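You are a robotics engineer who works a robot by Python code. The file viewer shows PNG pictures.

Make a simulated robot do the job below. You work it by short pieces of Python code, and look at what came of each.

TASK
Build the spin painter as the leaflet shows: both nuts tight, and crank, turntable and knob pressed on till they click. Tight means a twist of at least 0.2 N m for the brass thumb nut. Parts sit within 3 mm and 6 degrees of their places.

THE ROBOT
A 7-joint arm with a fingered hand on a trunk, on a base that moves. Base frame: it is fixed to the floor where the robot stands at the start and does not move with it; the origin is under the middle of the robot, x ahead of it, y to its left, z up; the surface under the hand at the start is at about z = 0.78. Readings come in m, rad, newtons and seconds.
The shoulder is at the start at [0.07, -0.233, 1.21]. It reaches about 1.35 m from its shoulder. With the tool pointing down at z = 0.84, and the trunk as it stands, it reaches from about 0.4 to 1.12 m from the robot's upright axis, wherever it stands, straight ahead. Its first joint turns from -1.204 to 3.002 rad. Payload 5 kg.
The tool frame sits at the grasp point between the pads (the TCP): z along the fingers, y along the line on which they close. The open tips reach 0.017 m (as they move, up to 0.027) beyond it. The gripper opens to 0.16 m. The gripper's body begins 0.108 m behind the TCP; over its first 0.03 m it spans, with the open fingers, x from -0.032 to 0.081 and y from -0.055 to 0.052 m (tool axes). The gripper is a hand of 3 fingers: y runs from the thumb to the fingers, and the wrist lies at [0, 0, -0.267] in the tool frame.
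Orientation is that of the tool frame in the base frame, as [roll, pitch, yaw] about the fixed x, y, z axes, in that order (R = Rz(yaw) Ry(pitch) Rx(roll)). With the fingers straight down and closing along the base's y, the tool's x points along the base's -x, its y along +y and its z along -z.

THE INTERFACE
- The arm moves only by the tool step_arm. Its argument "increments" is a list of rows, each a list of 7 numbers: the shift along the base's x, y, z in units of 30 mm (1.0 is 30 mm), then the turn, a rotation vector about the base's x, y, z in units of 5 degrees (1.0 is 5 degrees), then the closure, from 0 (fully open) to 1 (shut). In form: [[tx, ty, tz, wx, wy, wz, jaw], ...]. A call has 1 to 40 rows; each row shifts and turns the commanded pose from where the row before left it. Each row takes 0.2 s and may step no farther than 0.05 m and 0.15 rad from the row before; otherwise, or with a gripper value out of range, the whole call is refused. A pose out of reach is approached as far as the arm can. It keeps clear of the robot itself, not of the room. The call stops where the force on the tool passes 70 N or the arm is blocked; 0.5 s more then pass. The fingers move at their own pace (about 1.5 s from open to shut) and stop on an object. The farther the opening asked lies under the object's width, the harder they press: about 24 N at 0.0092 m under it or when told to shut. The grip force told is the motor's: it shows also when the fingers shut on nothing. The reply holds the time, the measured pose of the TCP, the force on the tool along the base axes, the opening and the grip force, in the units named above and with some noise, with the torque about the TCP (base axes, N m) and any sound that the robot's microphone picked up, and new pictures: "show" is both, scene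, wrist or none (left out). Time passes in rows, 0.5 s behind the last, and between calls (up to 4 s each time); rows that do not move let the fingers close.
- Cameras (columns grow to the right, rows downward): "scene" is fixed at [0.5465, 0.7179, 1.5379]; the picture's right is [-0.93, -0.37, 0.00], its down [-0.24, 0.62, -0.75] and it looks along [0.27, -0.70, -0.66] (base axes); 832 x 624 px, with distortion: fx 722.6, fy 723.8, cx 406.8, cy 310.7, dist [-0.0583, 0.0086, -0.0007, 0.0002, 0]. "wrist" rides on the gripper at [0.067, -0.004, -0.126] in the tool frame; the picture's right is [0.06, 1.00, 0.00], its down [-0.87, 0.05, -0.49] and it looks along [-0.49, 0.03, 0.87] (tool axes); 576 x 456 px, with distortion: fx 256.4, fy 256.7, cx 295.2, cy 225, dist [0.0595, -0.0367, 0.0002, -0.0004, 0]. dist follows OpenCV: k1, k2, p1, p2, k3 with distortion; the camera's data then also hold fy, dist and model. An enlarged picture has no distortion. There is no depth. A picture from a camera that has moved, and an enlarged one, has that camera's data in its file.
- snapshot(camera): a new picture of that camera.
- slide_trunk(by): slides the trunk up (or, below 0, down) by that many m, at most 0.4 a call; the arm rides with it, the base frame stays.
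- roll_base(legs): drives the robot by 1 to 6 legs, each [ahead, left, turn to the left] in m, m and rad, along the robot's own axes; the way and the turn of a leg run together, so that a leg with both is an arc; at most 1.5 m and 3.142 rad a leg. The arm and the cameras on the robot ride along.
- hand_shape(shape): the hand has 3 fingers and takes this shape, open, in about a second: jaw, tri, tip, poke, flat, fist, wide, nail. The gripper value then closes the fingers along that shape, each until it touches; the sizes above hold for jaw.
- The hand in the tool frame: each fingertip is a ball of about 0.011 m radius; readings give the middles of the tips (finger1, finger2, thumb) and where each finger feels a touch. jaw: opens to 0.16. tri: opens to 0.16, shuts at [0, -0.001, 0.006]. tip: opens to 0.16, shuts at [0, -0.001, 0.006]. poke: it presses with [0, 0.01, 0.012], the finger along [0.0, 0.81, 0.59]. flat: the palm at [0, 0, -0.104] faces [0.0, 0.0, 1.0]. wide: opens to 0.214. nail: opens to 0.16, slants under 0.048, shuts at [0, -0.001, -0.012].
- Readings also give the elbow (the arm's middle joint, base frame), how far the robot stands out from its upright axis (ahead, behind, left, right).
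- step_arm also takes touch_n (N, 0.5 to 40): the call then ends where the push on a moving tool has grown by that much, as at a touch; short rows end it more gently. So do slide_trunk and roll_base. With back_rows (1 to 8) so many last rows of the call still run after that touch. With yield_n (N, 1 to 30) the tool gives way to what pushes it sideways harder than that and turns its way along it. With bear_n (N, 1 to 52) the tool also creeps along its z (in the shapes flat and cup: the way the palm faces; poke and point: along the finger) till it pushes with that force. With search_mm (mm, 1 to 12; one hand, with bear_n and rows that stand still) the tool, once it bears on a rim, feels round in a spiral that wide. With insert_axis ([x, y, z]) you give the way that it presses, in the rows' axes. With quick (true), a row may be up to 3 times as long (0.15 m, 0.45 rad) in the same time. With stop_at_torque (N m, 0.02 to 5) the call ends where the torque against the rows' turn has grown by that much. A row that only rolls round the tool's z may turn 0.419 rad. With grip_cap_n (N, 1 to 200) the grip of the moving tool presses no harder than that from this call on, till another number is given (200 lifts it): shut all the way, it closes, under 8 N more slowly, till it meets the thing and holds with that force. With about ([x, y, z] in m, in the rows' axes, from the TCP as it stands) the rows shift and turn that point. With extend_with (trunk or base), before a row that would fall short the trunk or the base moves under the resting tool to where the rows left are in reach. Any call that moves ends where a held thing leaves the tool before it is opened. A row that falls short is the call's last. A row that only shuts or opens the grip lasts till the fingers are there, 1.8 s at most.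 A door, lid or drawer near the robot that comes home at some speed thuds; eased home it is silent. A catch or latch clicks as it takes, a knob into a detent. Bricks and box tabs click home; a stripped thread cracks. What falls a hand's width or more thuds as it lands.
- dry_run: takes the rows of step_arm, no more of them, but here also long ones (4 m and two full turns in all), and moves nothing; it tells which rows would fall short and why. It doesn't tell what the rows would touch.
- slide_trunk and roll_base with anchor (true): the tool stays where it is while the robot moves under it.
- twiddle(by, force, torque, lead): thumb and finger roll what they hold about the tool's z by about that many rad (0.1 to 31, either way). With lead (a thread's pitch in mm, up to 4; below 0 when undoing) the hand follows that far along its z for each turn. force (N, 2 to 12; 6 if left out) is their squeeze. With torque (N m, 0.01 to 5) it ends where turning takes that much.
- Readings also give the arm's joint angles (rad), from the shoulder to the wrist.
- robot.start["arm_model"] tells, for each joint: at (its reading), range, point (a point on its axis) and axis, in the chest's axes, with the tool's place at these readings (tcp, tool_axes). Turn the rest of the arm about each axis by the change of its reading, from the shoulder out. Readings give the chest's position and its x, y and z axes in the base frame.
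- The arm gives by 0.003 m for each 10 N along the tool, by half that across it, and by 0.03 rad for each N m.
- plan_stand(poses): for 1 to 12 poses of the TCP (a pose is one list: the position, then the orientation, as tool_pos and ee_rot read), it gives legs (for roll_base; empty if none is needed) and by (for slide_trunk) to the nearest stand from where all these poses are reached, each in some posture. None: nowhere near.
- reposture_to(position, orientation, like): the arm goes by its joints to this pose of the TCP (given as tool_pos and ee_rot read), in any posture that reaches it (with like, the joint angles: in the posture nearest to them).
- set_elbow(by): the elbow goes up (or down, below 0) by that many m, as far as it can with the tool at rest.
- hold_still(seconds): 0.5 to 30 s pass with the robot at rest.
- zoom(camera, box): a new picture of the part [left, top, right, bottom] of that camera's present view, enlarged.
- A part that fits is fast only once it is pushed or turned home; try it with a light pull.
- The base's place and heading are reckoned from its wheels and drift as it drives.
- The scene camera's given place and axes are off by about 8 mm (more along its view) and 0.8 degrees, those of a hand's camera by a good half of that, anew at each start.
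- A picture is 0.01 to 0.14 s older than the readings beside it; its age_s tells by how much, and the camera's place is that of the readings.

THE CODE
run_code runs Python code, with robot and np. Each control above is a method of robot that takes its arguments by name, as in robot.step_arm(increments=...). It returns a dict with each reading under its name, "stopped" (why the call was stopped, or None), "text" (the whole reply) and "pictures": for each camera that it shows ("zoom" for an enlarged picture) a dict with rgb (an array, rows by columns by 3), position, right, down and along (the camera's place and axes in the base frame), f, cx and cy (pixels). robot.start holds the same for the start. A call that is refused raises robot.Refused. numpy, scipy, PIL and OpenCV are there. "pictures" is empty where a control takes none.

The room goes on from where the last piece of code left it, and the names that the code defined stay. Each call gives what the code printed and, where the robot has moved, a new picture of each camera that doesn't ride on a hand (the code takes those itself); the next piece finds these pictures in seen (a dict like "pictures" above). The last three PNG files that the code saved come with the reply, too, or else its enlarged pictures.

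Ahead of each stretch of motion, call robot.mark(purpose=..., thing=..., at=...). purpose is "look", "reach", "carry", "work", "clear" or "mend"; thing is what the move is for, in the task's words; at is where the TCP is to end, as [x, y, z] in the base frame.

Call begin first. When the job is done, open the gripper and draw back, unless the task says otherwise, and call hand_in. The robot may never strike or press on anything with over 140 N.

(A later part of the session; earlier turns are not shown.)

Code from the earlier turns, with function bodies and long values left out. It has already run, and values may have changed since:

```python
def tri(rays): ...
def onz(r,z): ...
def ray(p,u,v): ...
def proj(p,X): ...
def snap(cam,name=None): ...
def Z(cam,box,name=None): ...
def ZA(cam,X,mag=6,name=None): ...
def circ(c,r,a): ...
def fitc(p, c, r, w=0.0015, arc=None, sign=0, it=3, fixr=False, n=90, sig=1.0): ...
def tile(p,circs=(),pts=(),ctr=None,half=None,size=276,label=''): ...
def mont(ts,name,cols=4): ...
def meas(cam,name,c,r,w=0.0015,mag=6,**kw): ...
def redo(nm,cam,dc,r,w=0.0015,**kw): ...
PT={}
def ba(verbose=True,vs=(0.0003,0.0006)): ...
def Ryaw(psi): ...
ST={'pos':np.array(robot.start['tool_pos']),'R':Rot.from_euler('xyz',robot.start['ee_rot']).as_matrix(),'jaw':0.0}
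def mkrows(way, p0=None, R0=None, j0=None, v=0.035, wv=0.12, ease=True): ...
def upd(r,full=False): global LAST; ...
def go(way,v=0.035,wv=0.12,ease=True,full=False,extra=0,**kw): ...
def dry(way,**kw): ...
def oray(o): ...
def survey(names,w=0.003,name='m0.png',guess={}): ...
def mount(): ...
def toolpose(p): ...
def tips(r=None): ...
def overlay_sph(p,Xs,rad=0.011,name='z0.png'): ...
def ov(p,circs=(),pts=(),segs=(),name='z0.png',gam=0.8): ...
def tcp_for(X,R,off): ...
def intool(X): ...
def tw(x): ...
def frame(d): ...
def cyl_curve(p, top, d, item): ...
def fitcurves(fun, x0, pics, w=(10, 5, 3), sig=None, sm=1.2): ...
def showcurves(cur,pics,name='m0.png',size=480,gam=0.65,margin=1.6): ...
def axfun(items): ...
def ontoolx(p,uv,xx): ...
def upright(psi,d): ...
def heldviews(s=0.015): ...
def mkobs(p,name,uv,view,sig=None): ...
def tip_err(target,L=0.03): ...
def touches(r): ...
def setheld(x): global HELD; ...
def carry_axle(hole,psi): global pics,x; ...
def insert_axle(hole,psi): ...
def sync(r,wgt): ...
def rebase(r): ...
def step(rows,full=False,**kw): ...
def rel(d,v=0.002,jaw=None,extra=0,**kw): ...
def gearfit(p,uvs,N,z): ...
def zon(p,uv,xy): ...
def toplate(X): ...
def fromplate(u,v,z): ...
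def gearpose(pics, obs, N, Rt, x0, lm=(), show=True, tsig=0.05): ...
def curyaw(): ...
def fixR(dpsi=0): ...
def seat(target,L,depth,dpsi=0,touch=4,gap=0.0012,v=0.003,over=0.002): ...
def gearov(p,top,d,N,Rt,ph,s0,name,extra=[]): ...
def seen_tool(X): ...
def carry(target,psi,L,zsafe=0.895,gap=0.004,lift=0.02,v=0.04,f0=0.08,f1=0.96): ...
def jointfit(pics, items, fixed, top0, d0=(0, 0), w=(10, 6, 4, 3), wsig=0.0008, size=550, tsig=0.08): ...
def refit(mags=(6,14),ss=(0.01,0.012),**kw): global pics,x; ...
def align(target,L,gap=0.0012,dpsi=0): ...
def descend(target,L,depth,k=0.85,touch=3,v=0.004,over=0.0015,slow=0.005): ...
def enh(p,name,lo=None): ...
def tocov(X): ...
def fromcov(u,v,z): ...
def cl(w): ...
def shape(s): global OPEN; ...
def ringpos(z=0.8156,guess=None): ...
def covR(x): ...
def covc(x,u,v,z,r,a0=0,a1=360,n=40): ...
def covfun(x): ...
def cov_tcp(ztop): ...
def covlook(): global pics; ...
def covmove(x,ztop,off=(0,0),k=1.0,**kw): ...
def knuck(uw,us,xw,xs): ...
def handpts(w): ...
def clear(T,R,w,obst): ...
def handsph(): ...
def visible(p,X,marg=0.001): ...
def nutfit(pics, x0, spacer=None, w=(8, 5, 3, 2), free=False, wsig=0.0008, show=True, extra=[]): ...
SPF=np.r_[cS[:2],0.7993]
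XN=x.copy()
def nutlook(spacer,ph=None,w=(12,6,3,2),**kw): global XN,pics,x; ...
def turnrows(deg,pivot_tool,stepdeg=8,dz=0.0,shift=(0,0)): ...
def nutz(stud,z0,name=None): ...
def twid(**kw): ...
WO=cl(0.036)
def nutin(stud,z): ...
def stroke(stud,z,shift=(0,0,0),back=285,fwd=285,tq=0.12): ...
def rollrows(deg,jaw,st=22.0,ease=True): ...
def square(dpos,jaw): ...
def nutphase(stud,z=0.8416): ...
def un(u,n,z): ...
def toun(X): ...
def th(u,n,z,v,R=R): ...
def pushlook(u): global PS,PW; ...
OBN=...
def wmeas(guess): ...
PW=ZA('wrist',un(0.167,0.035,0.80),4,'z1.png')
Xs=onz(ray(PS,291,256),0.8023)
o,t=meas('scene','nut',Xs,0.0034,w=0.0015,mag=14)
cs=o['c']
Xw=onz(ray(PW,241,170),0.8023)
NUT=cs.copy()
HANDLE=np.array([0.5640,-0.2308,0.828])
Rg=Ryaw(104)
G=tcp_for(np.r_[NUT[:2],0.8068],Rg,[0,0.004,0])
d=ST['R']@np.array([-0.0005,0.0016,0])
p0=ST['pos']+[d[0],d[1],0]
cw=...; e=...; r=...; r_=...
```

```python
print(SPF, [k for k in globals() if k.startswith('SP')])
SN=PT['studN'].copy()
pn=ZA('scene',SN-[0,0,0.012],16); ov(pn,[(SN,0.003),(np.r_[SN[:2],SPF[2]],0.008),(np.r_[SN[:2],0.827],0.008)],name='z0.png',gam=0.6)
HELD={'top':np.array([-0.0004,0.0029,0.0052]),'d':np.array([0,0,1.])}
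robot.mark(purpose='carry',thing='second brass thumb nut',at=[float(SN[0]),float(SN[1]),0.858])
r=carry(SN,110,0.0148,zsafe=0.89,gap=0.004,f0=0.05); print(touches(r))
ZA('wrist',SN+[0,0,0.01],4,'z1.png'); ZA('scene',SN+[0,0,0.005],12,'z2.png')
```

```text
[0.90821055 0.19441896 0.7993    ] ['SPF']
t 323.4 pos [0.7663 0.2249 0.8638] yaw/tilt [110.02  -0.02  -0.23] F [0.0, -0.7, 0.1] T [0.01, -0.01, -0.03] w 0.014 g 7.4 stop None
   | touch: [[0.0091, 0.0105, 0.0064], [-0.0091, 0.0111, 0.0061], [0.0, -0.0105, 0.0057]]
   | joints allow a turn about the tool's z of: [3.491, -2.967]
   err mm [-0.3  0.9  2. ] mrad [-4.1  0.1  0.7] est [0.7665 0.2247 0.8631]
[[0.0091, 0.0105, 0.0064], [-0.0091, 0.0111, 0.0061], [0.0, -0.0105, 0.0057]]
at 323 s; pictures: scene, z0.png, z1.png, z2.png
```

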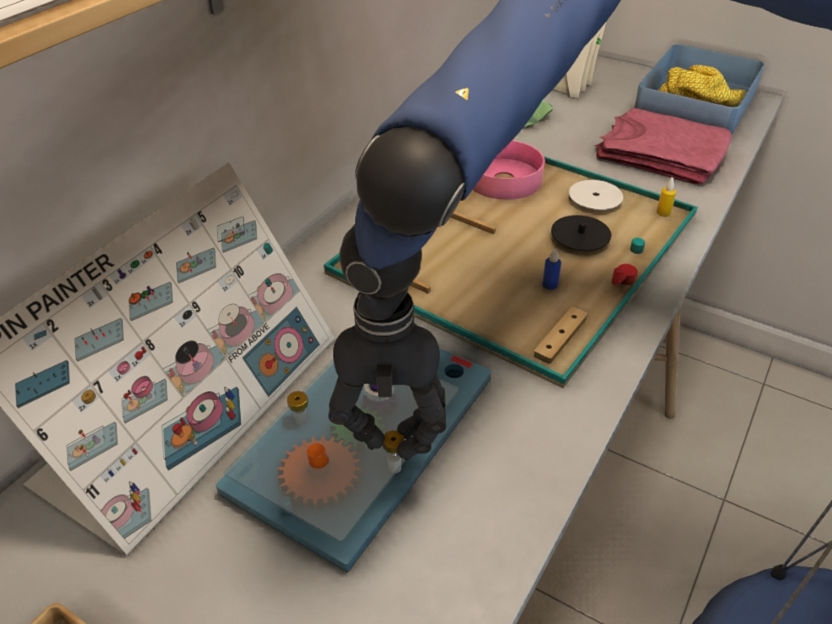

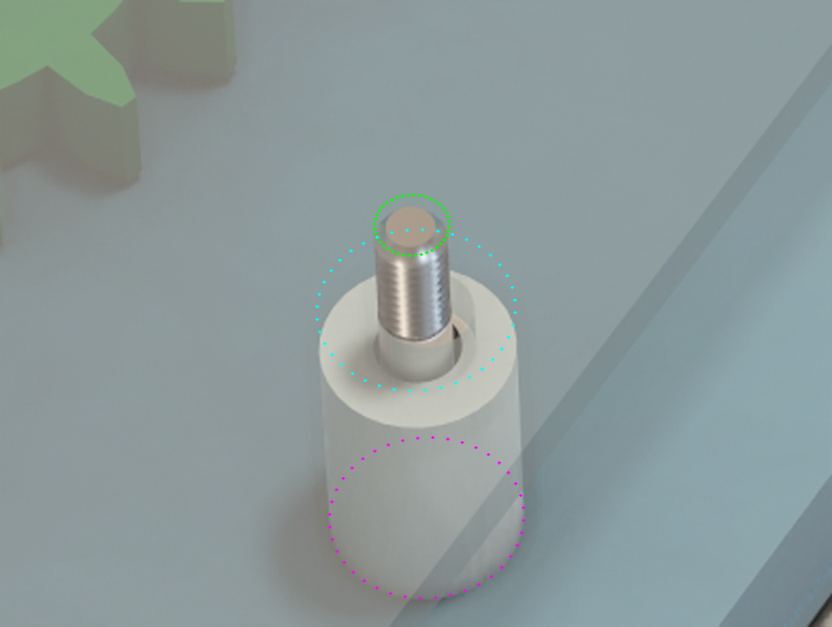

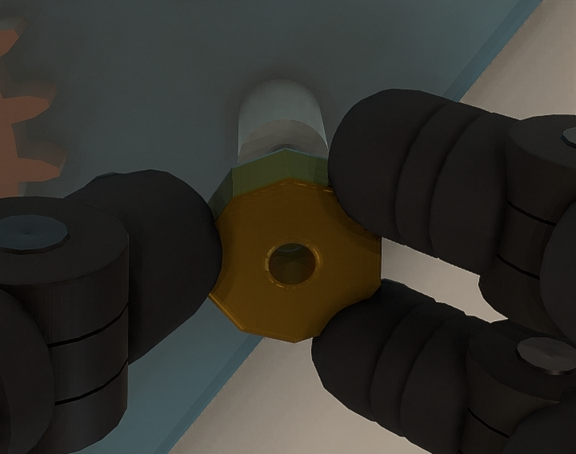

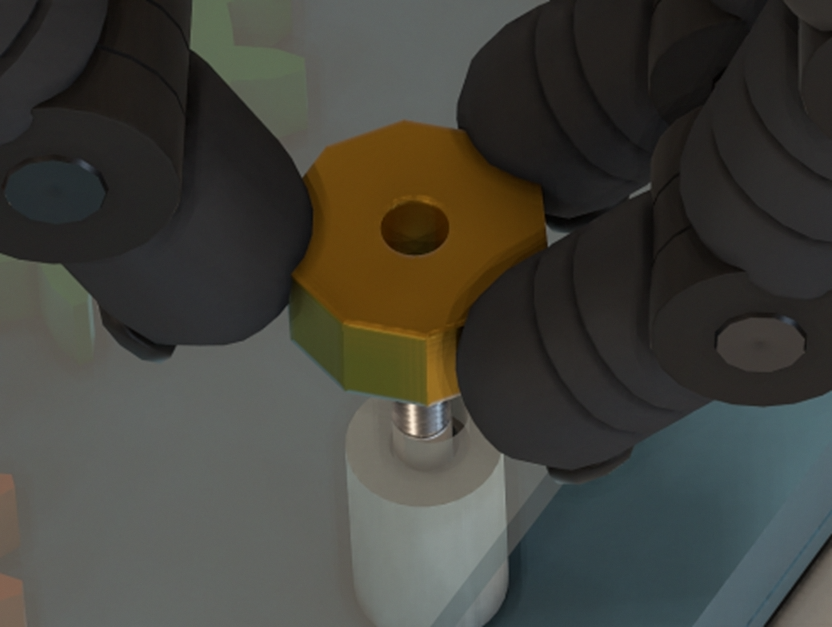

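```python
SPN=np.r_[SN[:2]+[0.0000,0.0000],0.7993]
cS,rS,eS,_=fitc(pn,SPN,0.008,0.001,arc=[(20,170)],fixr=True); print('spacer base',cS,eS); SPN=cS
cT,rT,eT,_=fitc(pn,SN,0.002,0.0007); print('stud top',cT,rT,eT)
nutlook(SPN,ph=np.radians(5)); nutlook(SPN,w=(5,3,2))
print('tip err',tip_err(SN,0.0148).round(4))
```

```text
spacer base [0.76362021 0.22351564 0.7993    ] 4.721559974668263e-05
stud top [0.76371381 0.22368278 0.83794384] 0.0019757577673272407 1.6363422896913593e-05
top [0.763  0.2247 0.8587] tilt [ 0.022  -0.0027] ph 9.0 woff [-0.3  0.1 -0. ] R,th [13.58 10.66] sd [0.  0.  0.1 6.5 4.  8.7] e 0.053
held [-0.0012  0.0033  0.0044] [ 0.008 -0.02   1.   ]
top [0.763  0.2247 0.8587] tilt [0.0289 0.0003] ph 8.8 woff [-0.3 -0.   0.2] R,th [13.58 10.66] sd [0.  0.  0.1 6.1 3.7 8.7] e 0.05
held [-0.0013  0.0033  0.0044] [ 0.007 -0.028  1.   ]
tip err [-0.0003  0.0013  0.006 ]
at 323 s; pictures: m0.png
```

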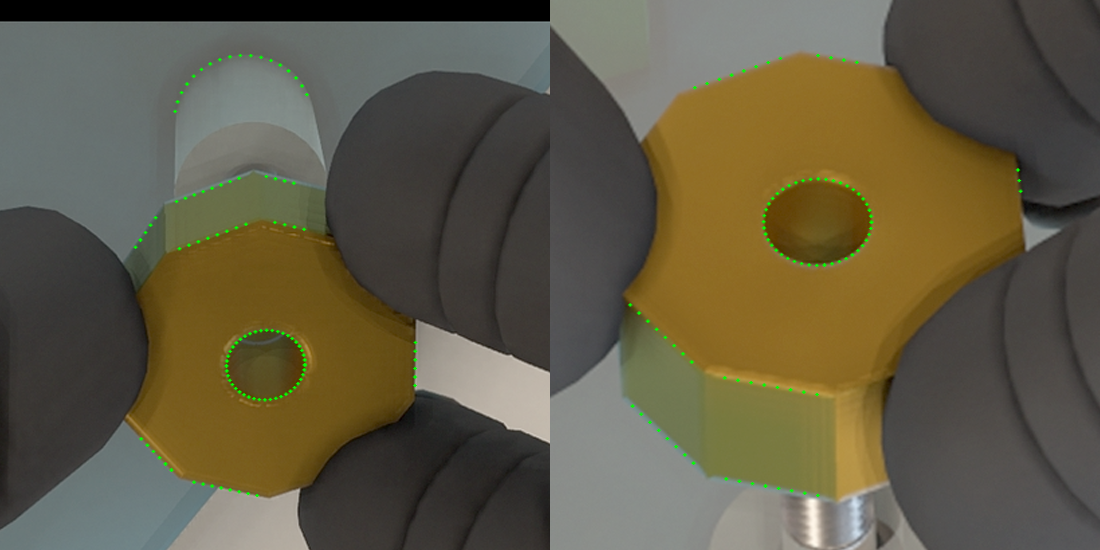

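```python
SN=np.array([0.76368,0.2236,0.83794])
HELD['d']=np.array([0.005,-0.02,1.]); HELD['d']/=np.linalg.norm(HELD['d'])
r=align(SN,0.0148,gap=0.0015)
nutlook(SPN,w=(10,5,3,2)); print('tip err',tip_err(SN,0.0148).round(4))
```

```text
t 324.4 pos [0.7667 0.2226 0.8565] yaw/tilt [109.98   1.22   0.02] F [-0.3, 0.3, -0.5] T [0.03, 0.04, 0.01] w 0.0141 g 6.8 stop None
   | touch: [[0.009, 0.0107, 0.0058], [-0.009, 0.0114, 0.0063], [0.0001, -0.0101, 0.0048]]
   | joints allow a turn about the tool's z of: [3.491, -2.967]
   err mm [-0.7 -0.3 -0.1] mrad [-0.1  0.9  0.2] est [0.7672 0.2233 0.8581]
top [0.7637 0.223  0.8529] tilt [-0.0023  0.0198] ph 8.5 woff [-0.   0.8  0.6] R,th [13.58 10.66] sd [0.  0.  0.1 5.2 3.3 8.1] e 0.037
held [-0.0008  0.0032  0.0053] [-0.014 -0.025  1.   ]
tip err [ 0.     -0.0003  0.0002]
at 324 s; pictures: scene, m0.png
```

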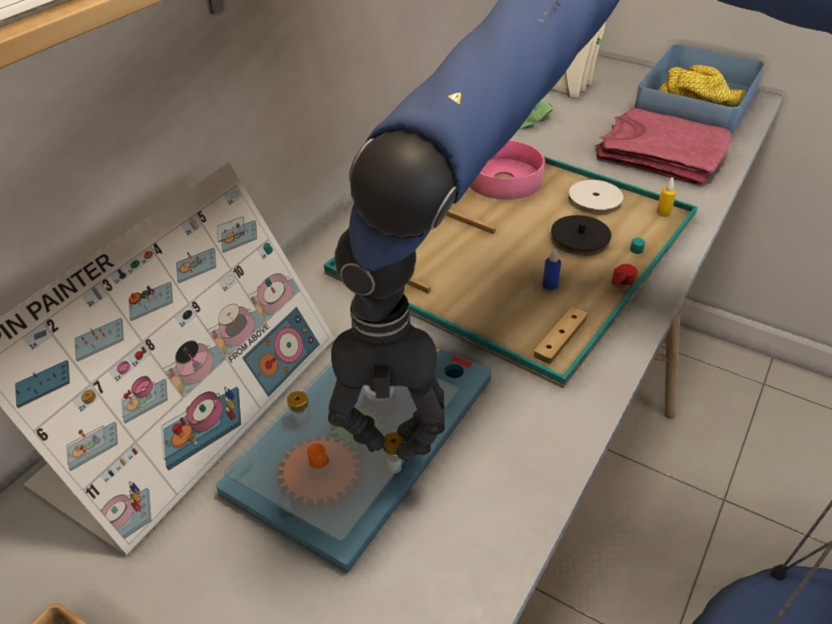

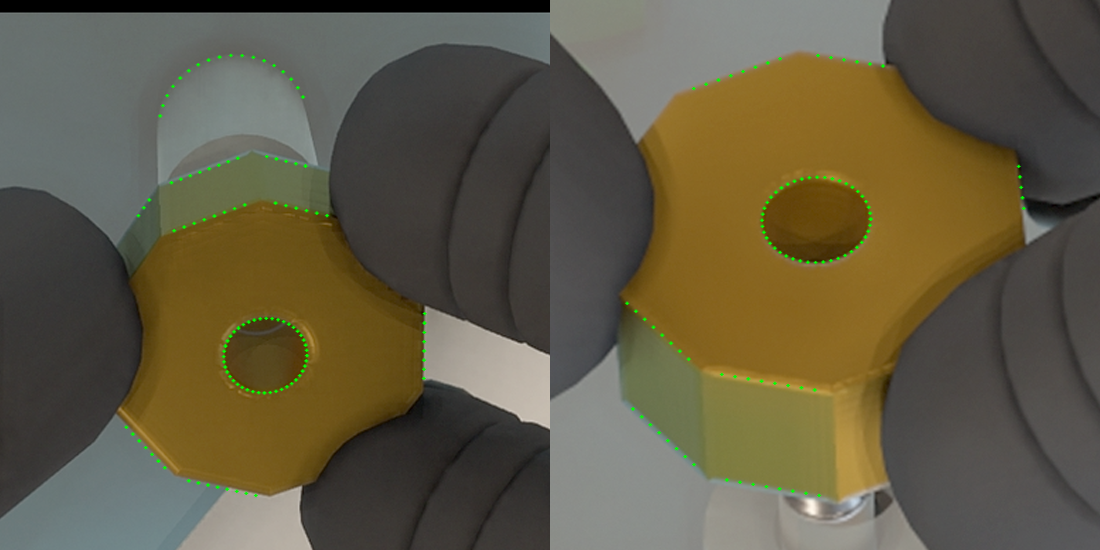

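```python
HELD['d']=np.array([-0.004,-0.023,1.]); HELD['d']/=np.linalg.norm(HELD['d'])
r=descend(SN,0.0148,0.0068,touch=2.5,v=0.002,slow=0.003)
nutlook(SPN,w=(10,5,3,2)); print('tip err',tip_err(SN,0.0148).round(4), nutz(SN,XN[2]))
```

```text
t 326.1 pos [0.7674 0.2225 0.8513] yaw/tilt [110.12   1.18  -0.07] F [1.6, -0.2, -2.2] T [0.02, -0.06, 0.01] w 0.0138 g 8.6 stop stopped in row 5: the force on the tool changed by as much as was asked; the commanded pose now lies on the row's line, as far along as the tool got
   | touch: [[0.0092, 0.0112, 0.0052], [-0.0093, 0.0101, 0.0061], [-0.0003, -0.0095, 0.0051]]
   | joints allow a turn about the tool's z of: [3.491, -2.967]
   | stopped in row 5: the force on the tool changed by as much as was asked; the commanded pose now lies on the row's line, as far along as the tool got
tip [ 0.0002 -0.0009 -0.0065]
top [0.7637 0.2236 0.846 ] tilt [-0.0009 -0.0002] ph 8.6 woff [-0.8  1.2 -0.1] R,th [13.58 10.66] sd [0.  0.  0.1 5.8 3.6 8.2] e 0.044
held [-0.0019  0.003   0.0055] [ 0.006 -0.019  1.   ]
tip err [ 0.     -0.     -0.0067] (np.float64(0.8458), np.float64(0.0))
at 326 s; pictures: scene, m0.png
```

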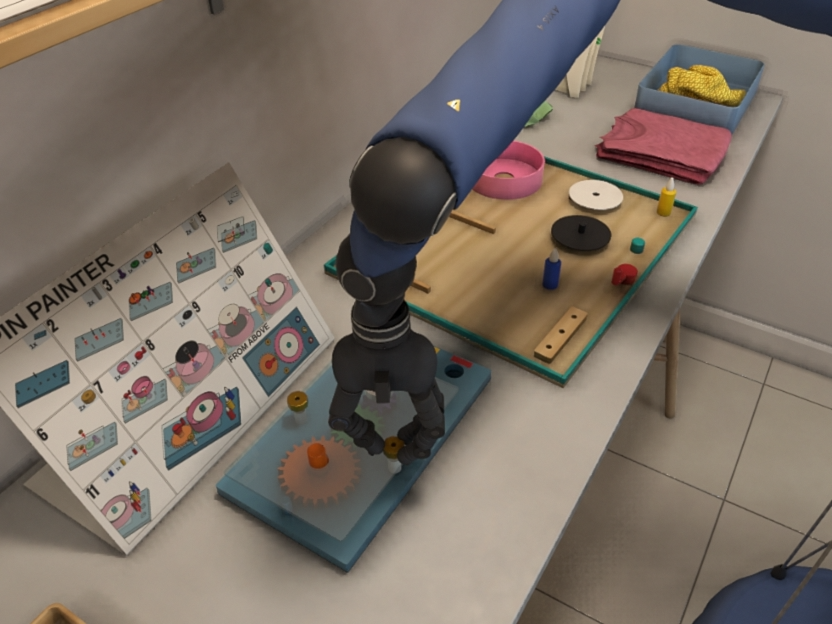

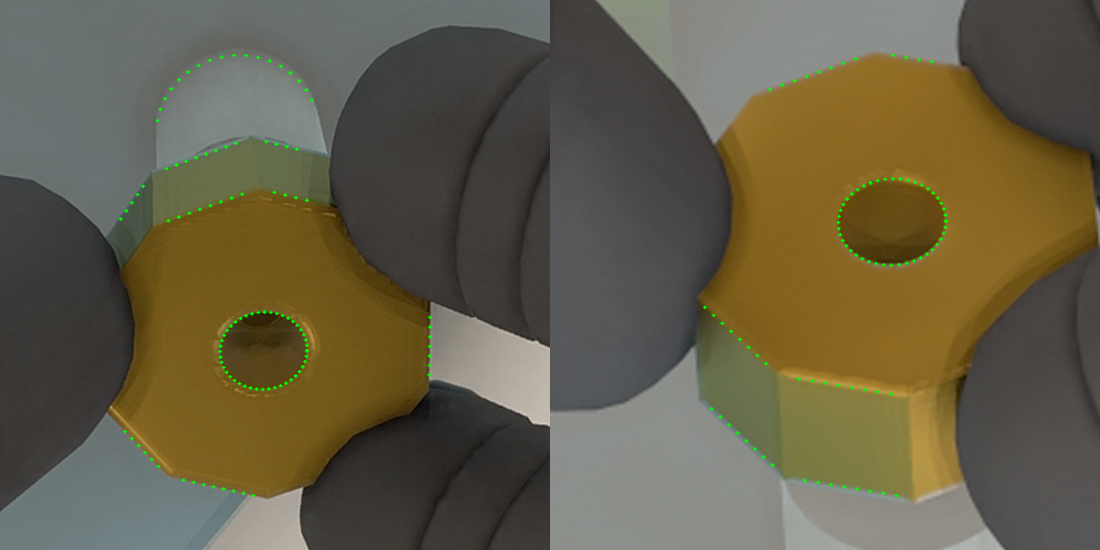

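```python
robot.mark(purpose='work',thing='second brass thumb nut: screw it down',at=[float(SN[0]),float(SN[1]),0.8465])
rows=turnrows(-196,np.array([-0.0008,0.0032,0.005]),stepdeg=8,shift=(0.0002,0.0003))
r=step(rows,bear_n=3,stop_at_torque=0.15)
print(nutz(SN,0.8455,'z1.png'), nutin(SN,0.8455))
```

```text
t 331.6 pos [0.76   0.2247 0.8496] yaw/tilt [-86.29  -1.44  -0.05] F [2.1, -0.4, 2.9] T [0.0, -0.02, 0.03] w 0.0138 g 10.0 stop None
   | touch: [[0.0092, 0.0111, 0.0064], [-0.0098, 0.0121, 0.0059], [-0.0004, -0.0081, 0.0051]]
   | joints allow a turn about the tool's z of: [0.0, -6.283]
(np.float64(0.8452), np.float64(0.0)) (array([-0.0008,  0.0035,  0.0042]), np.float64(0.00337), 2e-05)
at 332 s; pictures: scene, z1.png
```

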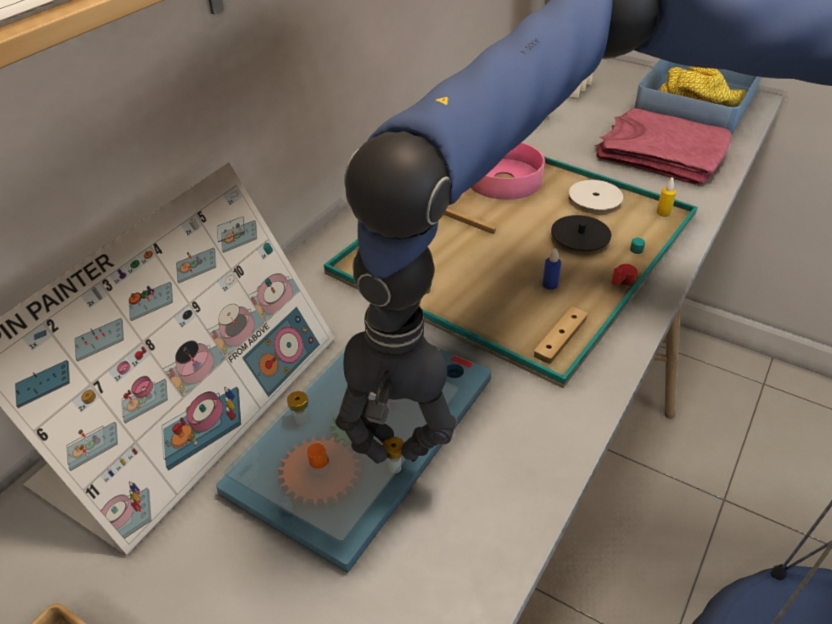

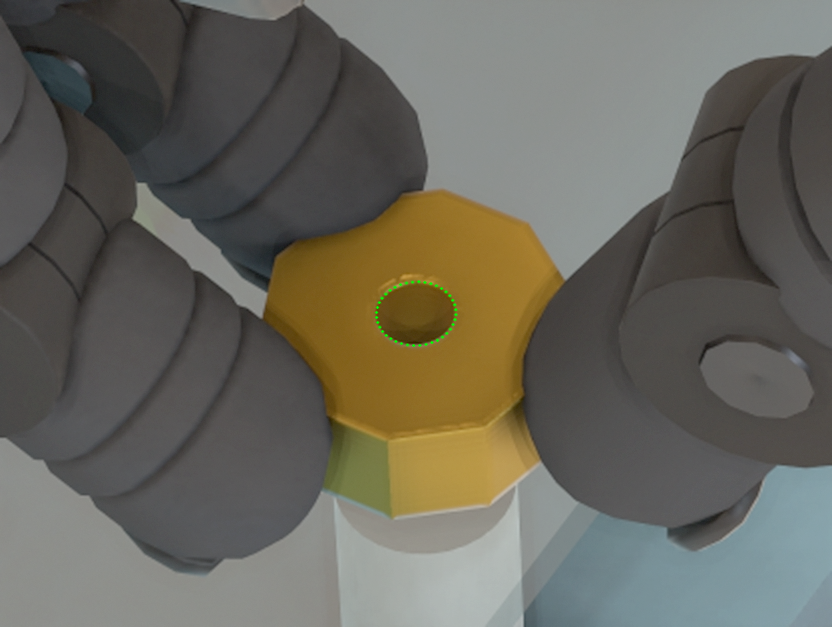

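```python
d=ST['R']@np.array([-0.0008,0.0035,0]); d[0]+=0.0002; d[2]=-0.0003
r=step([[0,0,0,0,0,0,WO],square(d,WO)]+rollrows(282,WO)); print(nutin(SN,0.8452))
r=step([[0,0,0,0,0,0,1.0]],grip_cap_n=9)
r=step(rollrows(-282,1.0,st=16),stop_at_torque=0.12); zz=nutz(SN,0.8444); print('>>>',zz,nutin(SN,zz[0]))
```

```text
t 336.9 pos [0.7645 0.2241 0.8488] yaw/tilt [-164.03    0.35    0.44] F [0.7, 0.8, -0.1] T [0.0, -0.02, 0.0] w 0.036 g 0.0 stop None
   | joints allow a turn about the tool's z of: [5.061, -1.396]
   err mm [ 0.2  0.1 -0.4] mrad [7.8 6.  4.5] est [0.7641 0.224  0.8489]
(array([-0.0009,  0.0003,  0.0036]), np.float64(0.00342), 3e-05)
t 338.4 pos [0.7642 0.224  0.849 ] yaw/tilt [-164.31    0.29    0.38] F [0.6, -1.2, -0.3] T [-0.01, 0.02, -0.01] w 0.0176 g 7.4 stop None
   | mean force: [-0.02, -0.08, 0.05]
   | touch: [[0.009, 0.0088, 0.0071], [-0.0083, 0.0107, 0.0072], [-0.002, -0.0124, 0.005]]
   | joints allow a turn about the tool's z of: [5.061, -1.396]
   err mm [-0.1 -0.1 -0.1] mrad [ 6.7  5.  -0.3] est [0.7641 0.2239 0.8489]
t 342.7 pos [0.7639 0.2242 0.8483] yaw/tilt [-86.41   0.4   -0.06] F [-0.9, -1.5, -0.6] T [-0.04, -0.04, 0.03] w 0.016 g 6.5 stop None
   | touch: [[0.0088, 0.0079, 0.0068], [-0.0084, 0.0092, 0.0065], [0.0005, -0.0113, 0.0035]]
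   | joints allow a turn about the tool's z of: [0.0, -6.283]
   err mm [-0.4  0.1 -0.8] mrad [-1.   6.9 -2.1] est [0.764  0.224  0.8487]
>>> (np.float64(0.8445), np.float64(0.0001)) (array([-0.0005,  0.0005,  0.0038]), np.float64(0.00338), 2e-05)
at 343 s; pictures: scene, 708_zoom.png, 713_zoom.png, 714_zoom.png
```

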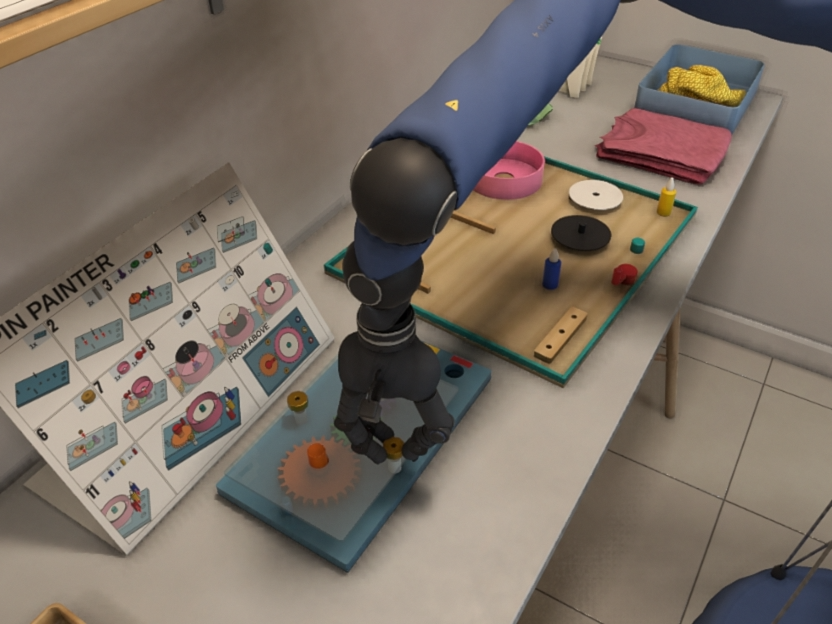

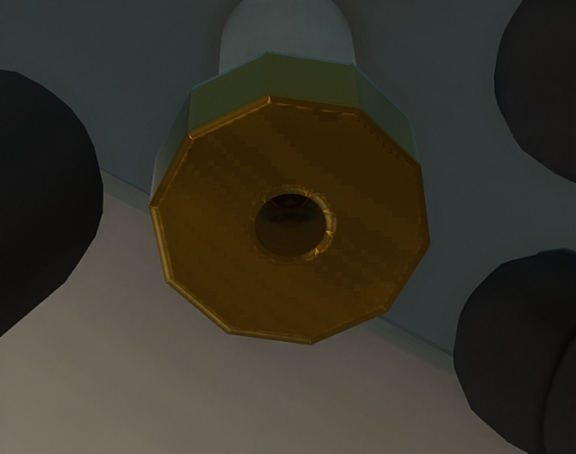

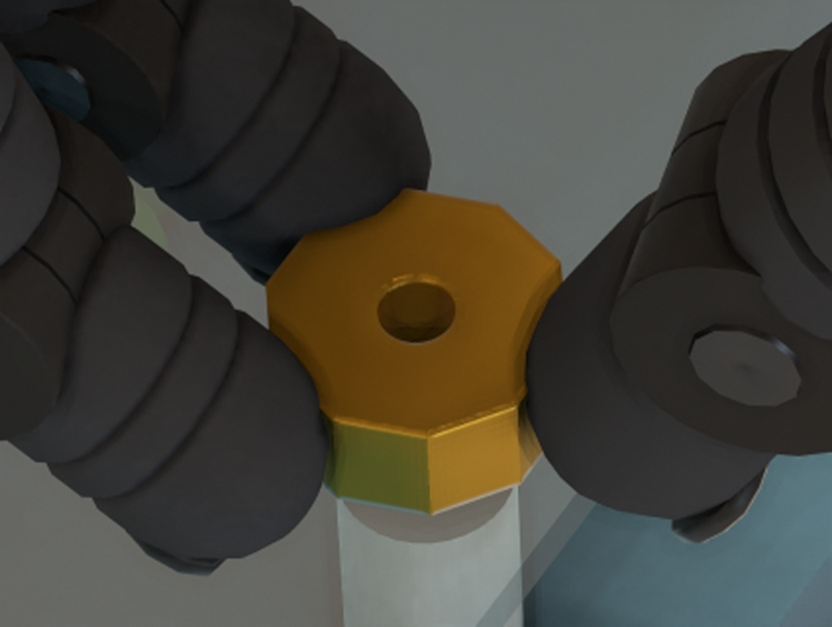

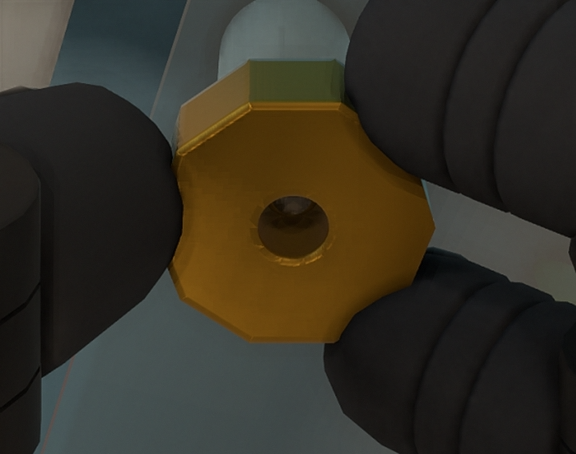

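```python
z=0.8445
for k in range(3):
    r,z=stroke(SN,z-0.0008,shift=(0,0,-0.0006),back=304,fwd=304)
    if r['stopped']: break
```

```text
t 347.4 pos [0.7622 0.2238 0.8475] yaw/tilt [-141.93    0.45    0.23] F [-0.3, 0.1, -0.1] T [0.0, 0.04, 0.02] w 0.0364 g 0.1 stop None
   | joints allow a turn about the tool's z of: [5.411, -1.047]
   err mm [-1.7 -0.3 -1. ] mrad [4.  7.9 6.4] est [0.7635 0.2239 0.8479]
t 348.9 pos [0.7623 0.2234 0.8473] yaw/tilt [-142.16    0.44    0.18] F [0.4, 0.3, 0.1] T [0.02, 0.0, 0.06] w 0.0165 g 5.4 stop None
   | mean force: [0.15, 0.09, -0.03]
   | touch: [[0.0072, 0.011, 0.0074], [-0.0097, 0.0077, 0.0058], [0.0017, -0.013, 0.0054]]
   | joints allow a turn about the tool's z of: [5.411, -1.047]
   err mm [-1.6 -0.7 -1.1] mrad [3.1 7.7 2.4] est [0.7632 0.2237 0.8478]
t 353.3 pos [0.764  0.2235 0.8469] yaw/tilt [-86.2    0.4    0.08] F [-3.2, -2.5, 0.7] T [-0.01, 0.05, 0.06] w 0.0168 g 8.6 stop None
   | touch: [[0.0089, 0.0092, 0.006], [-0.0095, 0.0084, 0.0059], [0.0006, -0.0127, 0.0044]]
   | joints allow a turn about the tool's z of: [0.0, -6.283]
   err mm [-0.1 -0.6 -1.3] mrad [1.5 7.  1.6] est [0.7634 0.2236 0.8476]
>>> nut z (np.float64(0.8436), np.float64(0.0001)) (array([-0.0002,  0.0001,  0.0033]), np.float64(0.00337), 2e-05)
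t 358.0 pos [0.7632 0.2243 0.8471] yaw/tilt [-142.01    0.33    0.07] F [0.1, -0.7, -0.4] T [-0.01, 0.0, -0.01] w 0.0363 g 0.2 stop None
   | joints allow a turn about the tool's z of: [5.411, -1.047]
   err mm [-1.   0.1 -0.7] mrad [1.3 5.8 4.9] est [0.7633 0.2237 0.847 ]
t 359.3 pos [0.7621 0.2241 0.8467] yaw/tilt [-142.19    0.41    0.16] F [0.1, 1.4, 0.0] T [-0.01, -0.02, 0.01] w 0.019 g 5.9 stop None
   | mean force: [0.11, -0.05, 0.17]
   | touch: [[0.0093, 0.0121, 0.0058], [-0.0091, 0.0102, 0.0057], [0.0012, -0.012, 0.0041]]
   | joints allow a turn about the tool's z of: [5.411, -1.047]
   err mm [-1.8 -0.  -1. ] mrad [2.7 7.1 1.9] est [0.763  0.2238 0.847 ]
t 363.7 pos [0.7617 0.2239 0.847 ] yaw/tilt [-86.43   0.57   0.04] F [-3.4, -1.6, -0.4] T [-0.01, 0.02, 0.05] w 0.0165 g 8.9 stop None
   | touch: [[0.0097, 0.0105, 0.006], [-0.0092, 0.012, 0.0058], [-0.0002, -0.0122, 0.0055]]
   | joints allow a turn about the tool's z of: [0.0, -6.283]
   err mm [-2.1 -0.1 -0.9] mrad [ 0.8 10.  -2.3] est [0.7627 0.2238 0.847 ]
>>> nut z (np.float64(0.8427), np.float64(0.0001)) (array([-0.0002,  0.0014,  0.0043]), np.float64(0.00338), 2e-05)
t 368.4 pos [0.7638 0.2238 0.8467] yaw/tilt [-141.97    0.36    0.22] F [-0.3, -1.0, 1.0] T [0.0, -0.06, -0.01] w 0.0368 g 0.1 stop None
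   | touch: [[0.0174, 0.0268, 0.0173], -, -]
   | joints allow a turn about the tool's z of: [5.411, -1.047]
   err mm [-0.5 -0.1 -0.5] mrad [3.8 6.3 5.6] est [0.763  0.2238 0.8465]
t 370.1 pos [0.7638 0.2239 0.8466] yaw/tilt [-142.23    0.34    0.18] F [0.6, 0.1, -0.4] T [-0.04, -0.05, -0.02] w 0.0177 g 6.3 stop None
   | mean force: [0.17, 0.02, 0.26]
   | touch: [[0.0108, 0.0101, 0.0078], [-0.0082, 0.0113, 0.0058], [-0.0018, -0.0131, 0.0043]]
   | joints allow a turn about the tool's z of: [5.411, -1.047]
   err mm [-0.4 -0.1 -0.6] mrad [3.1 6.  1. ] est [0.7632 0.2238 0.8465]
t 374.6 pos [0.7635 0.2241 0.8464] yaw/tilt [-86.13   0.39  -0.04] F [-0.8, -1.9, -0.6] T [-0.02, 0.0, 0.02] w 0.0176 g 9.0 stop None
   | touch: [[0.0093, 0.0091, 0.0049], [-0.0085, 0.009, 0.0056], [0.0009, -0.012, 0.0042]]
   | joints allow a turn about the tool's z of: [0.0, -6.283]
   err mm [-0.6  0.  -0.8] mrad [-0.7  6.8  2.8] est [0.7633 0.2239 0.8465]
>>> nut z (np.float64(0.842), np.float64(0.0001)) (array([-0.0003,  0.0003,  0.0044]), np.float64(0.00338), 2e-05)
at 375 s; pictures: scene, 731_zoom.png, 738_zoom.png, 739_zoom.png
```

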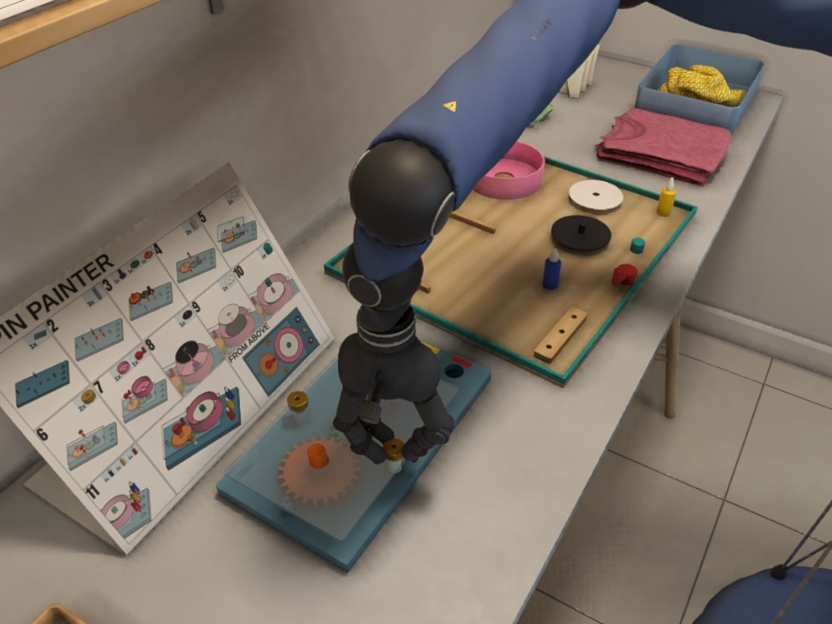

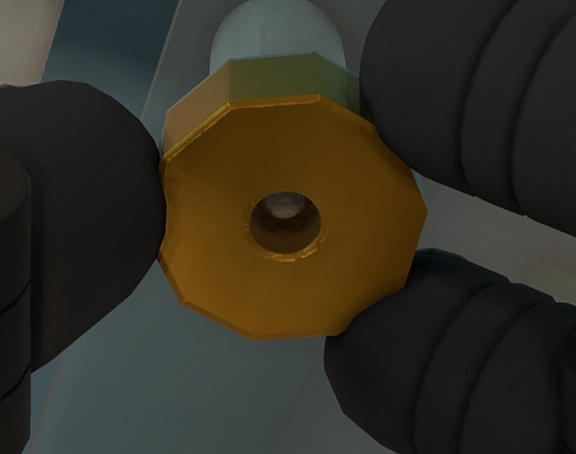

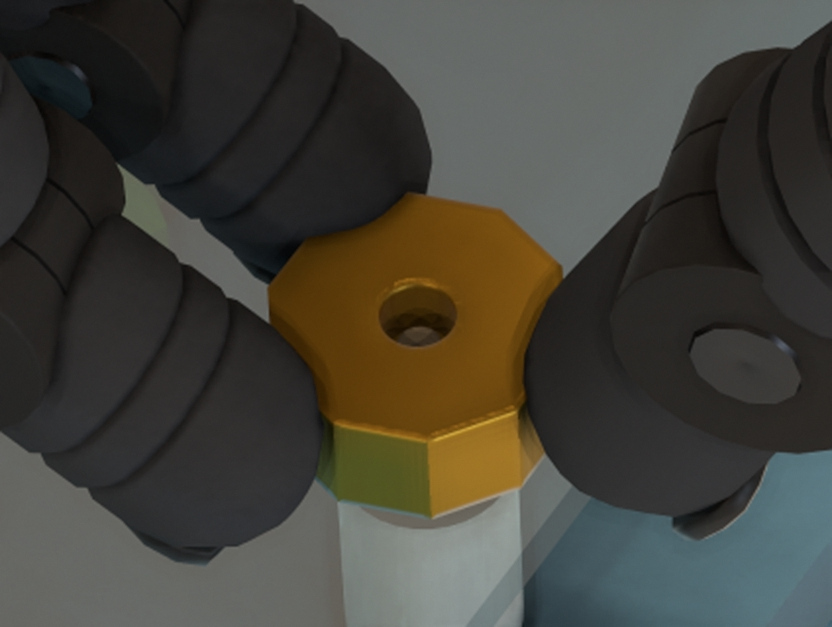

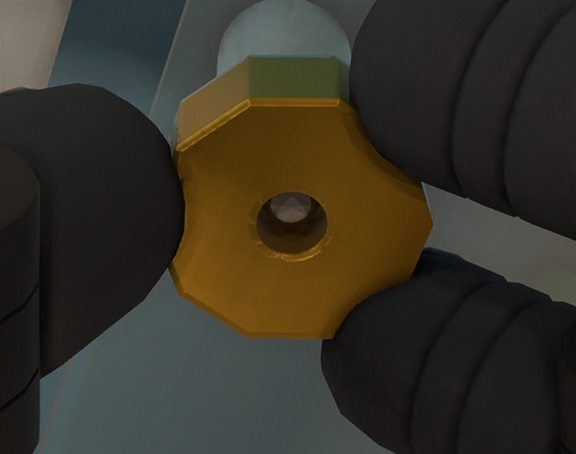

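```python
r=step([[0,0,0.0004/0.03,0,0,0,WO],[0,0,0,0,0,0,WO]]+rollrows(310,WO))
r=step([[0,0,0,0,0,0,1.0]],grip_cap_n=24)
rows=rollrows(-150,1.0,st=12.5,ease=False)+rollrows(-160,1.0,st=5,ease=False)
r=step(rows,stop_at_torque=0.28); print('>>>',nutz(SN,0.8413,'z1.png'),curyaw())
```

```text
t 379.6 pos [0.763  0.2244 0.8467] yaw/tilt [-136.08    0.29    0.05] F [0.7, 0.3, 0.8] T [-0.01, 0.02, 0.01] w 0.0368 g 0.0 stop None
   | joints allow a turn about the tool's z of: [5.411, -0.873]
   err mm [-1.   0.4 -0.8] mrad [0.8 5.  3.7] est [0.7632 0.224  0.8469]
t 381.2 pos [0.7612 0.2254 0.8467] yaw/tilt [-136.29    0.33    0.03] F [-1.7, 0.7, -1.0] T [-0.02, 0.0, 0.03] w 0.014 g 23.9 stop None
   | mean force: [-0.36, 0.43, 0.35]
   | touch: [[0.0094, 0.0095, 0.0064], [-0.0095, 0.0101, 0.0062], [0.0011, -0.0118, 0.0037]]
   | joints allow a turn about the tool's z of: [5.411, -0.873]
   err mm [-2.2  1.4 -1.1] mrad [0.6 5.8 0. ] est [0.7628 0.2244 0.8468]
Traceback (most recent call last):
  File "code147", line 5, in <module>
    r=step(rows,stop_at_torque=0.28); print('>>>',nutz(SN,0.8413,'z1.png'),curyaw())
  File "code50", line 13, in step
    r=robot.step_arm(increments=rows,**kw); ST['jaw']=rows[-1][6]; upd(r,full)
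Refused: the rows must be a list of 1 to 40 entries
at 381 s; pictures: scene
```

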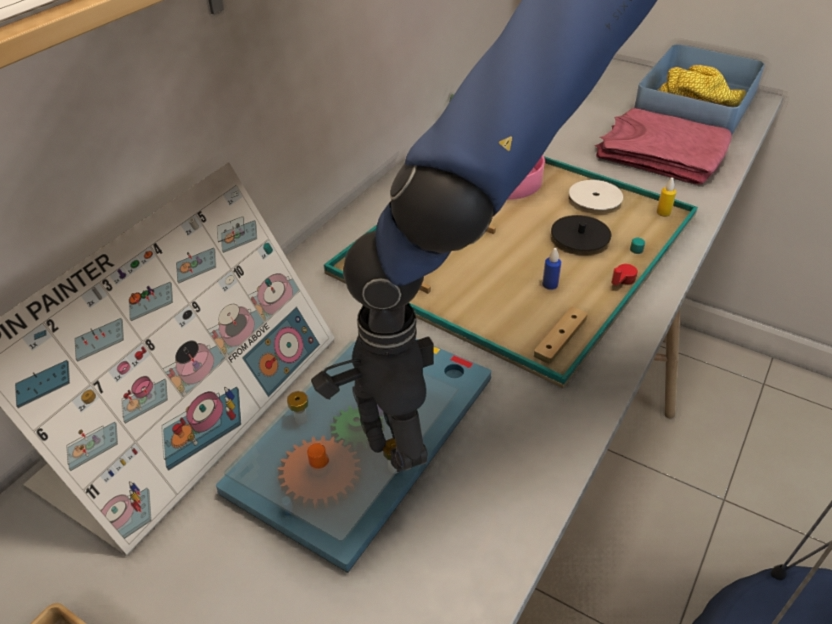

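```python
rows=rollrows(-168,1.0,st=14,ease=False)+rollrows(-140,1.0,st=5,ease=False); print(len(rows))
r=step(rows,stop_at_torque=0.28); print('>>>',nutz(SN,0.8413,'z1.png'),curyaw())
```

```text
40
t 384.2 pos [0.7648 0.222  0.8463] yaw/tilt [69.67 -0.3  -0.04] F [1.4, 2.4, -0.4] T [0.03, 0.04, 0.17] w 0.0124 g 23.9 stop stopped in row 12: the torque grew by the amount asked; the commanded pose is now the measured one
   | touch: [[0.0101, 0.0098, 0.0043], [-0.0114, 0.0092, 0.0065], [0.0017, -0.0108, 0.0046]]
   | joints allow a turn about the tool's z of: [2.793, -3.665]
   | stopped in row 12: the torque grew by the amount asked; the commanded pose is now the measured one
>>> (np.float64(0.8423), np.float64(0.0016)) 69.66908194269928
at 384 s; pictures: scene, z1.png
```

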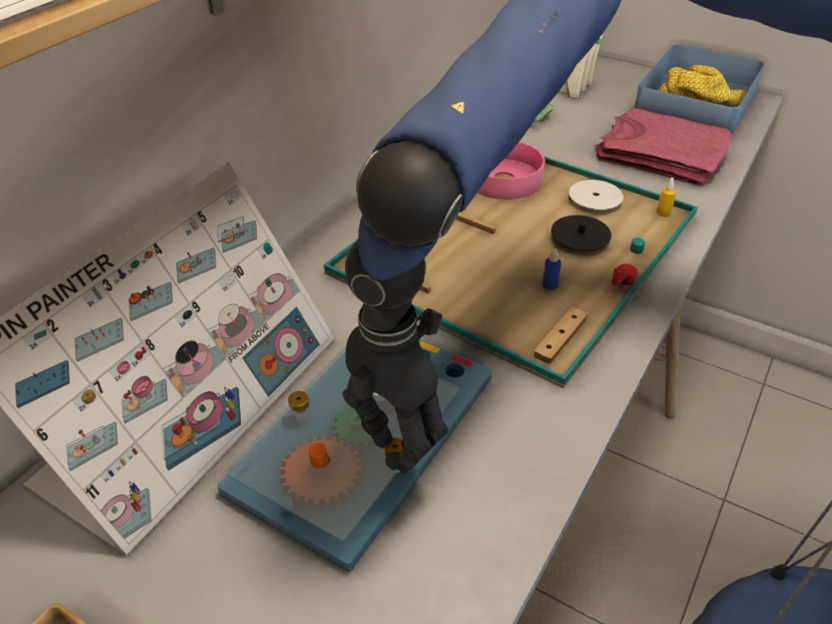

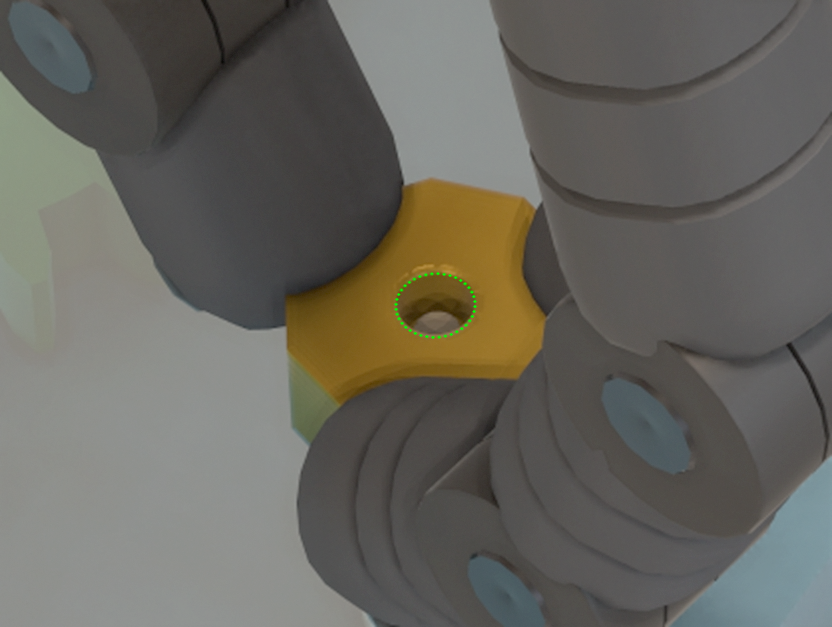

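```python
def plate_now(show=True):
    out={};ts=[]
    for k,c,r,w,kw in (('wr',PT['wr'],0.0139,0.003,{}),('wy',PT['wy'],0.0139,0.003,{}),('wb',PT['wb'],0.0139,0.003,{}),('nutF',np.r_[PT['studF'][:2],0.8412],0.00338,0.002,{}),('org',np.r_[PT['h_org'][:2],0.8460],0.0105,0.003,{})):
        o,t=meas('scene',k,np.array(c),r,w=w,mag=10,**kw); out[k]=o['c']; ts.append(t); print(k,o['c'].round(4),'d mm',((o['c']-c)[:2]*1e3).round(1),round(o['r'],4),round(o['e']*1e3,2))
    if show: mont(ts,'m0.png',5)
    return out
PN=plate_now()
ZA('wrist',np.r_[SN[:2],0.835],4,'z1.png')
print(nutin(SN+[-0.001,-0.001,0],0.8414))
```

```text
wr [0.7459 0.0391 0.7992] d mm [-0.3 -1.2] 0.0139 0.03
wy [0.7999 0.0285 0.7992] d mm [-0.3 -1. ] 0.0139 0.61
wb [0.8555 0.0155 0.7992] d mm [ 1.5 -3.2] 0.0127 0.97
nutF [0.9081 0.1935 0.8412] d mm [-0.8 -0.9] 0.0034 0.03
org [0.8458 0.2628 0.846 ] d mm [-1.3 -0.2] 0.0108 0.06
(array([-0.0002,  0.0024,  0.0049]), np.float64(0.00342), 2e-05)
at 384 s; pictures: m0.png, z1.png
```

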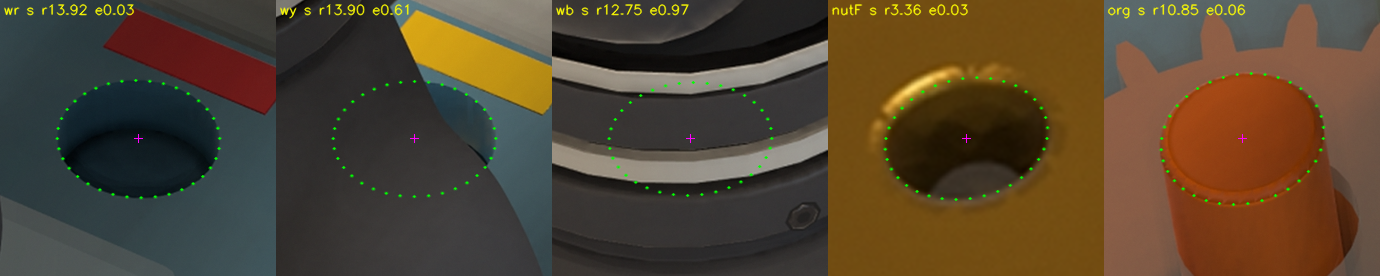

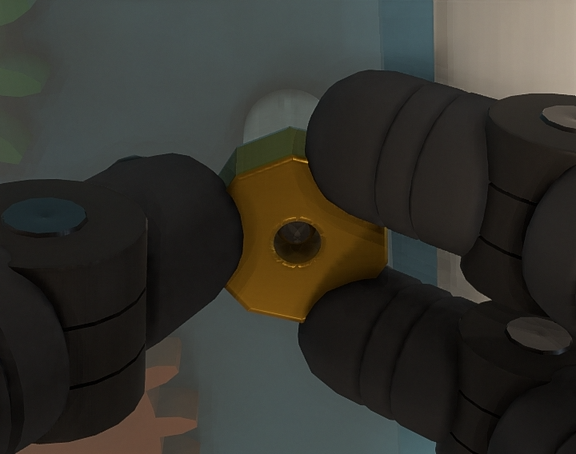

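```python
SN2=SN+[-0.0008,-0.00115,0]; print(nutz(SN2,0.8414))
rows=turnrows(-16,np.array([-0.0002,0.0024,0.005]),stepdeg=1.5)+[[0,0,0,0,0,0,1.0]]*3
r=step(rows,stop_at_torque=0.13); print('>>>',nutz(SN2,0.8413,'z1.png'),curyaw())
ZA('wrist',np.r_[SN2[:2],0.835],4,'z2.png')
```

```text
(np.float64(0.8417), np.float64(0.0005))
t 385.3 pos [0.765  0.2217 0.8454] yaw/tilt [66.7  -0.15  0.01] F [1.1, 2.9, 1.1] T [0.04, 0.01, 0.31] w 0.0124 g 24.0 stop stopped in row 4: the torque grew by the amount asked; the commanded pose is now the measured one
   | touch: [[0.0099, 0.0102, 0.0057], [-0.0105, 0.0117, 0.0063], [0.002, -0.0108, 0.0037]]
   | joints allow a turn about the tool's z of: [2.793, -3.665]
   | stopped in row 4: the torque grew by the amount asked; the commanded pose is now the measured one
>>> (np.float64(0.8416), np.float64(0.0005)) 66.70210627538779
at 385 s; pictures: scene, z1.png, z2.png
```

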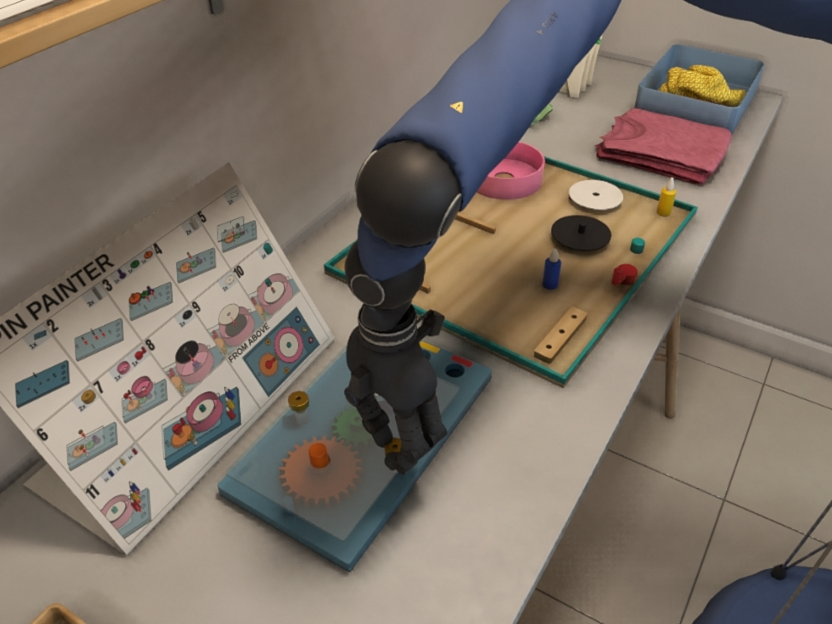

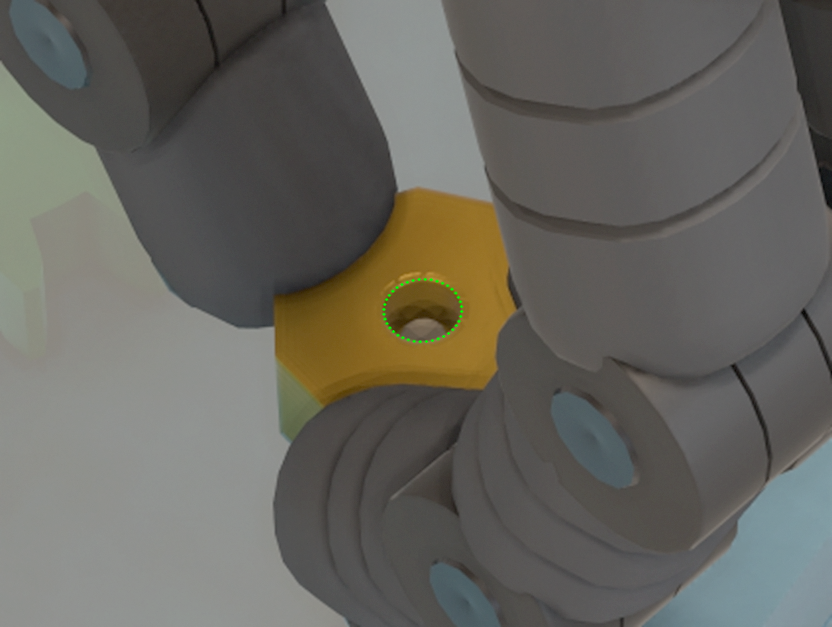

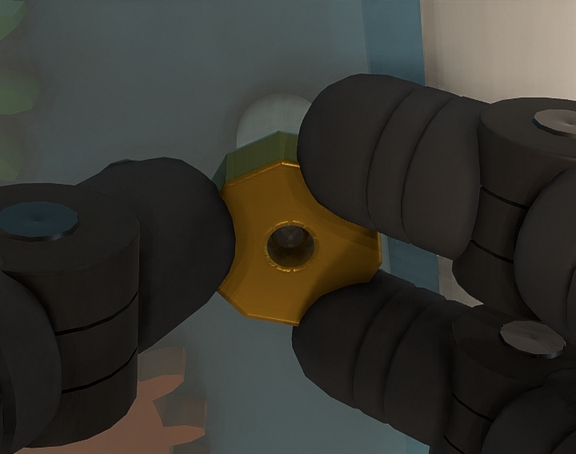

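```python
def rect(box,name,mag=1):
    p=Z('scene',box); return p
a=Z('scene',[100,330,240,435],'z0.png'); b=Z('scene',[195,235,335,340],'z1.png'); c=Z('scene',[215,295,355,400],'z2.png')
```

```text
at 385 s; pictures: z0.png, z1.png, z2.png
```

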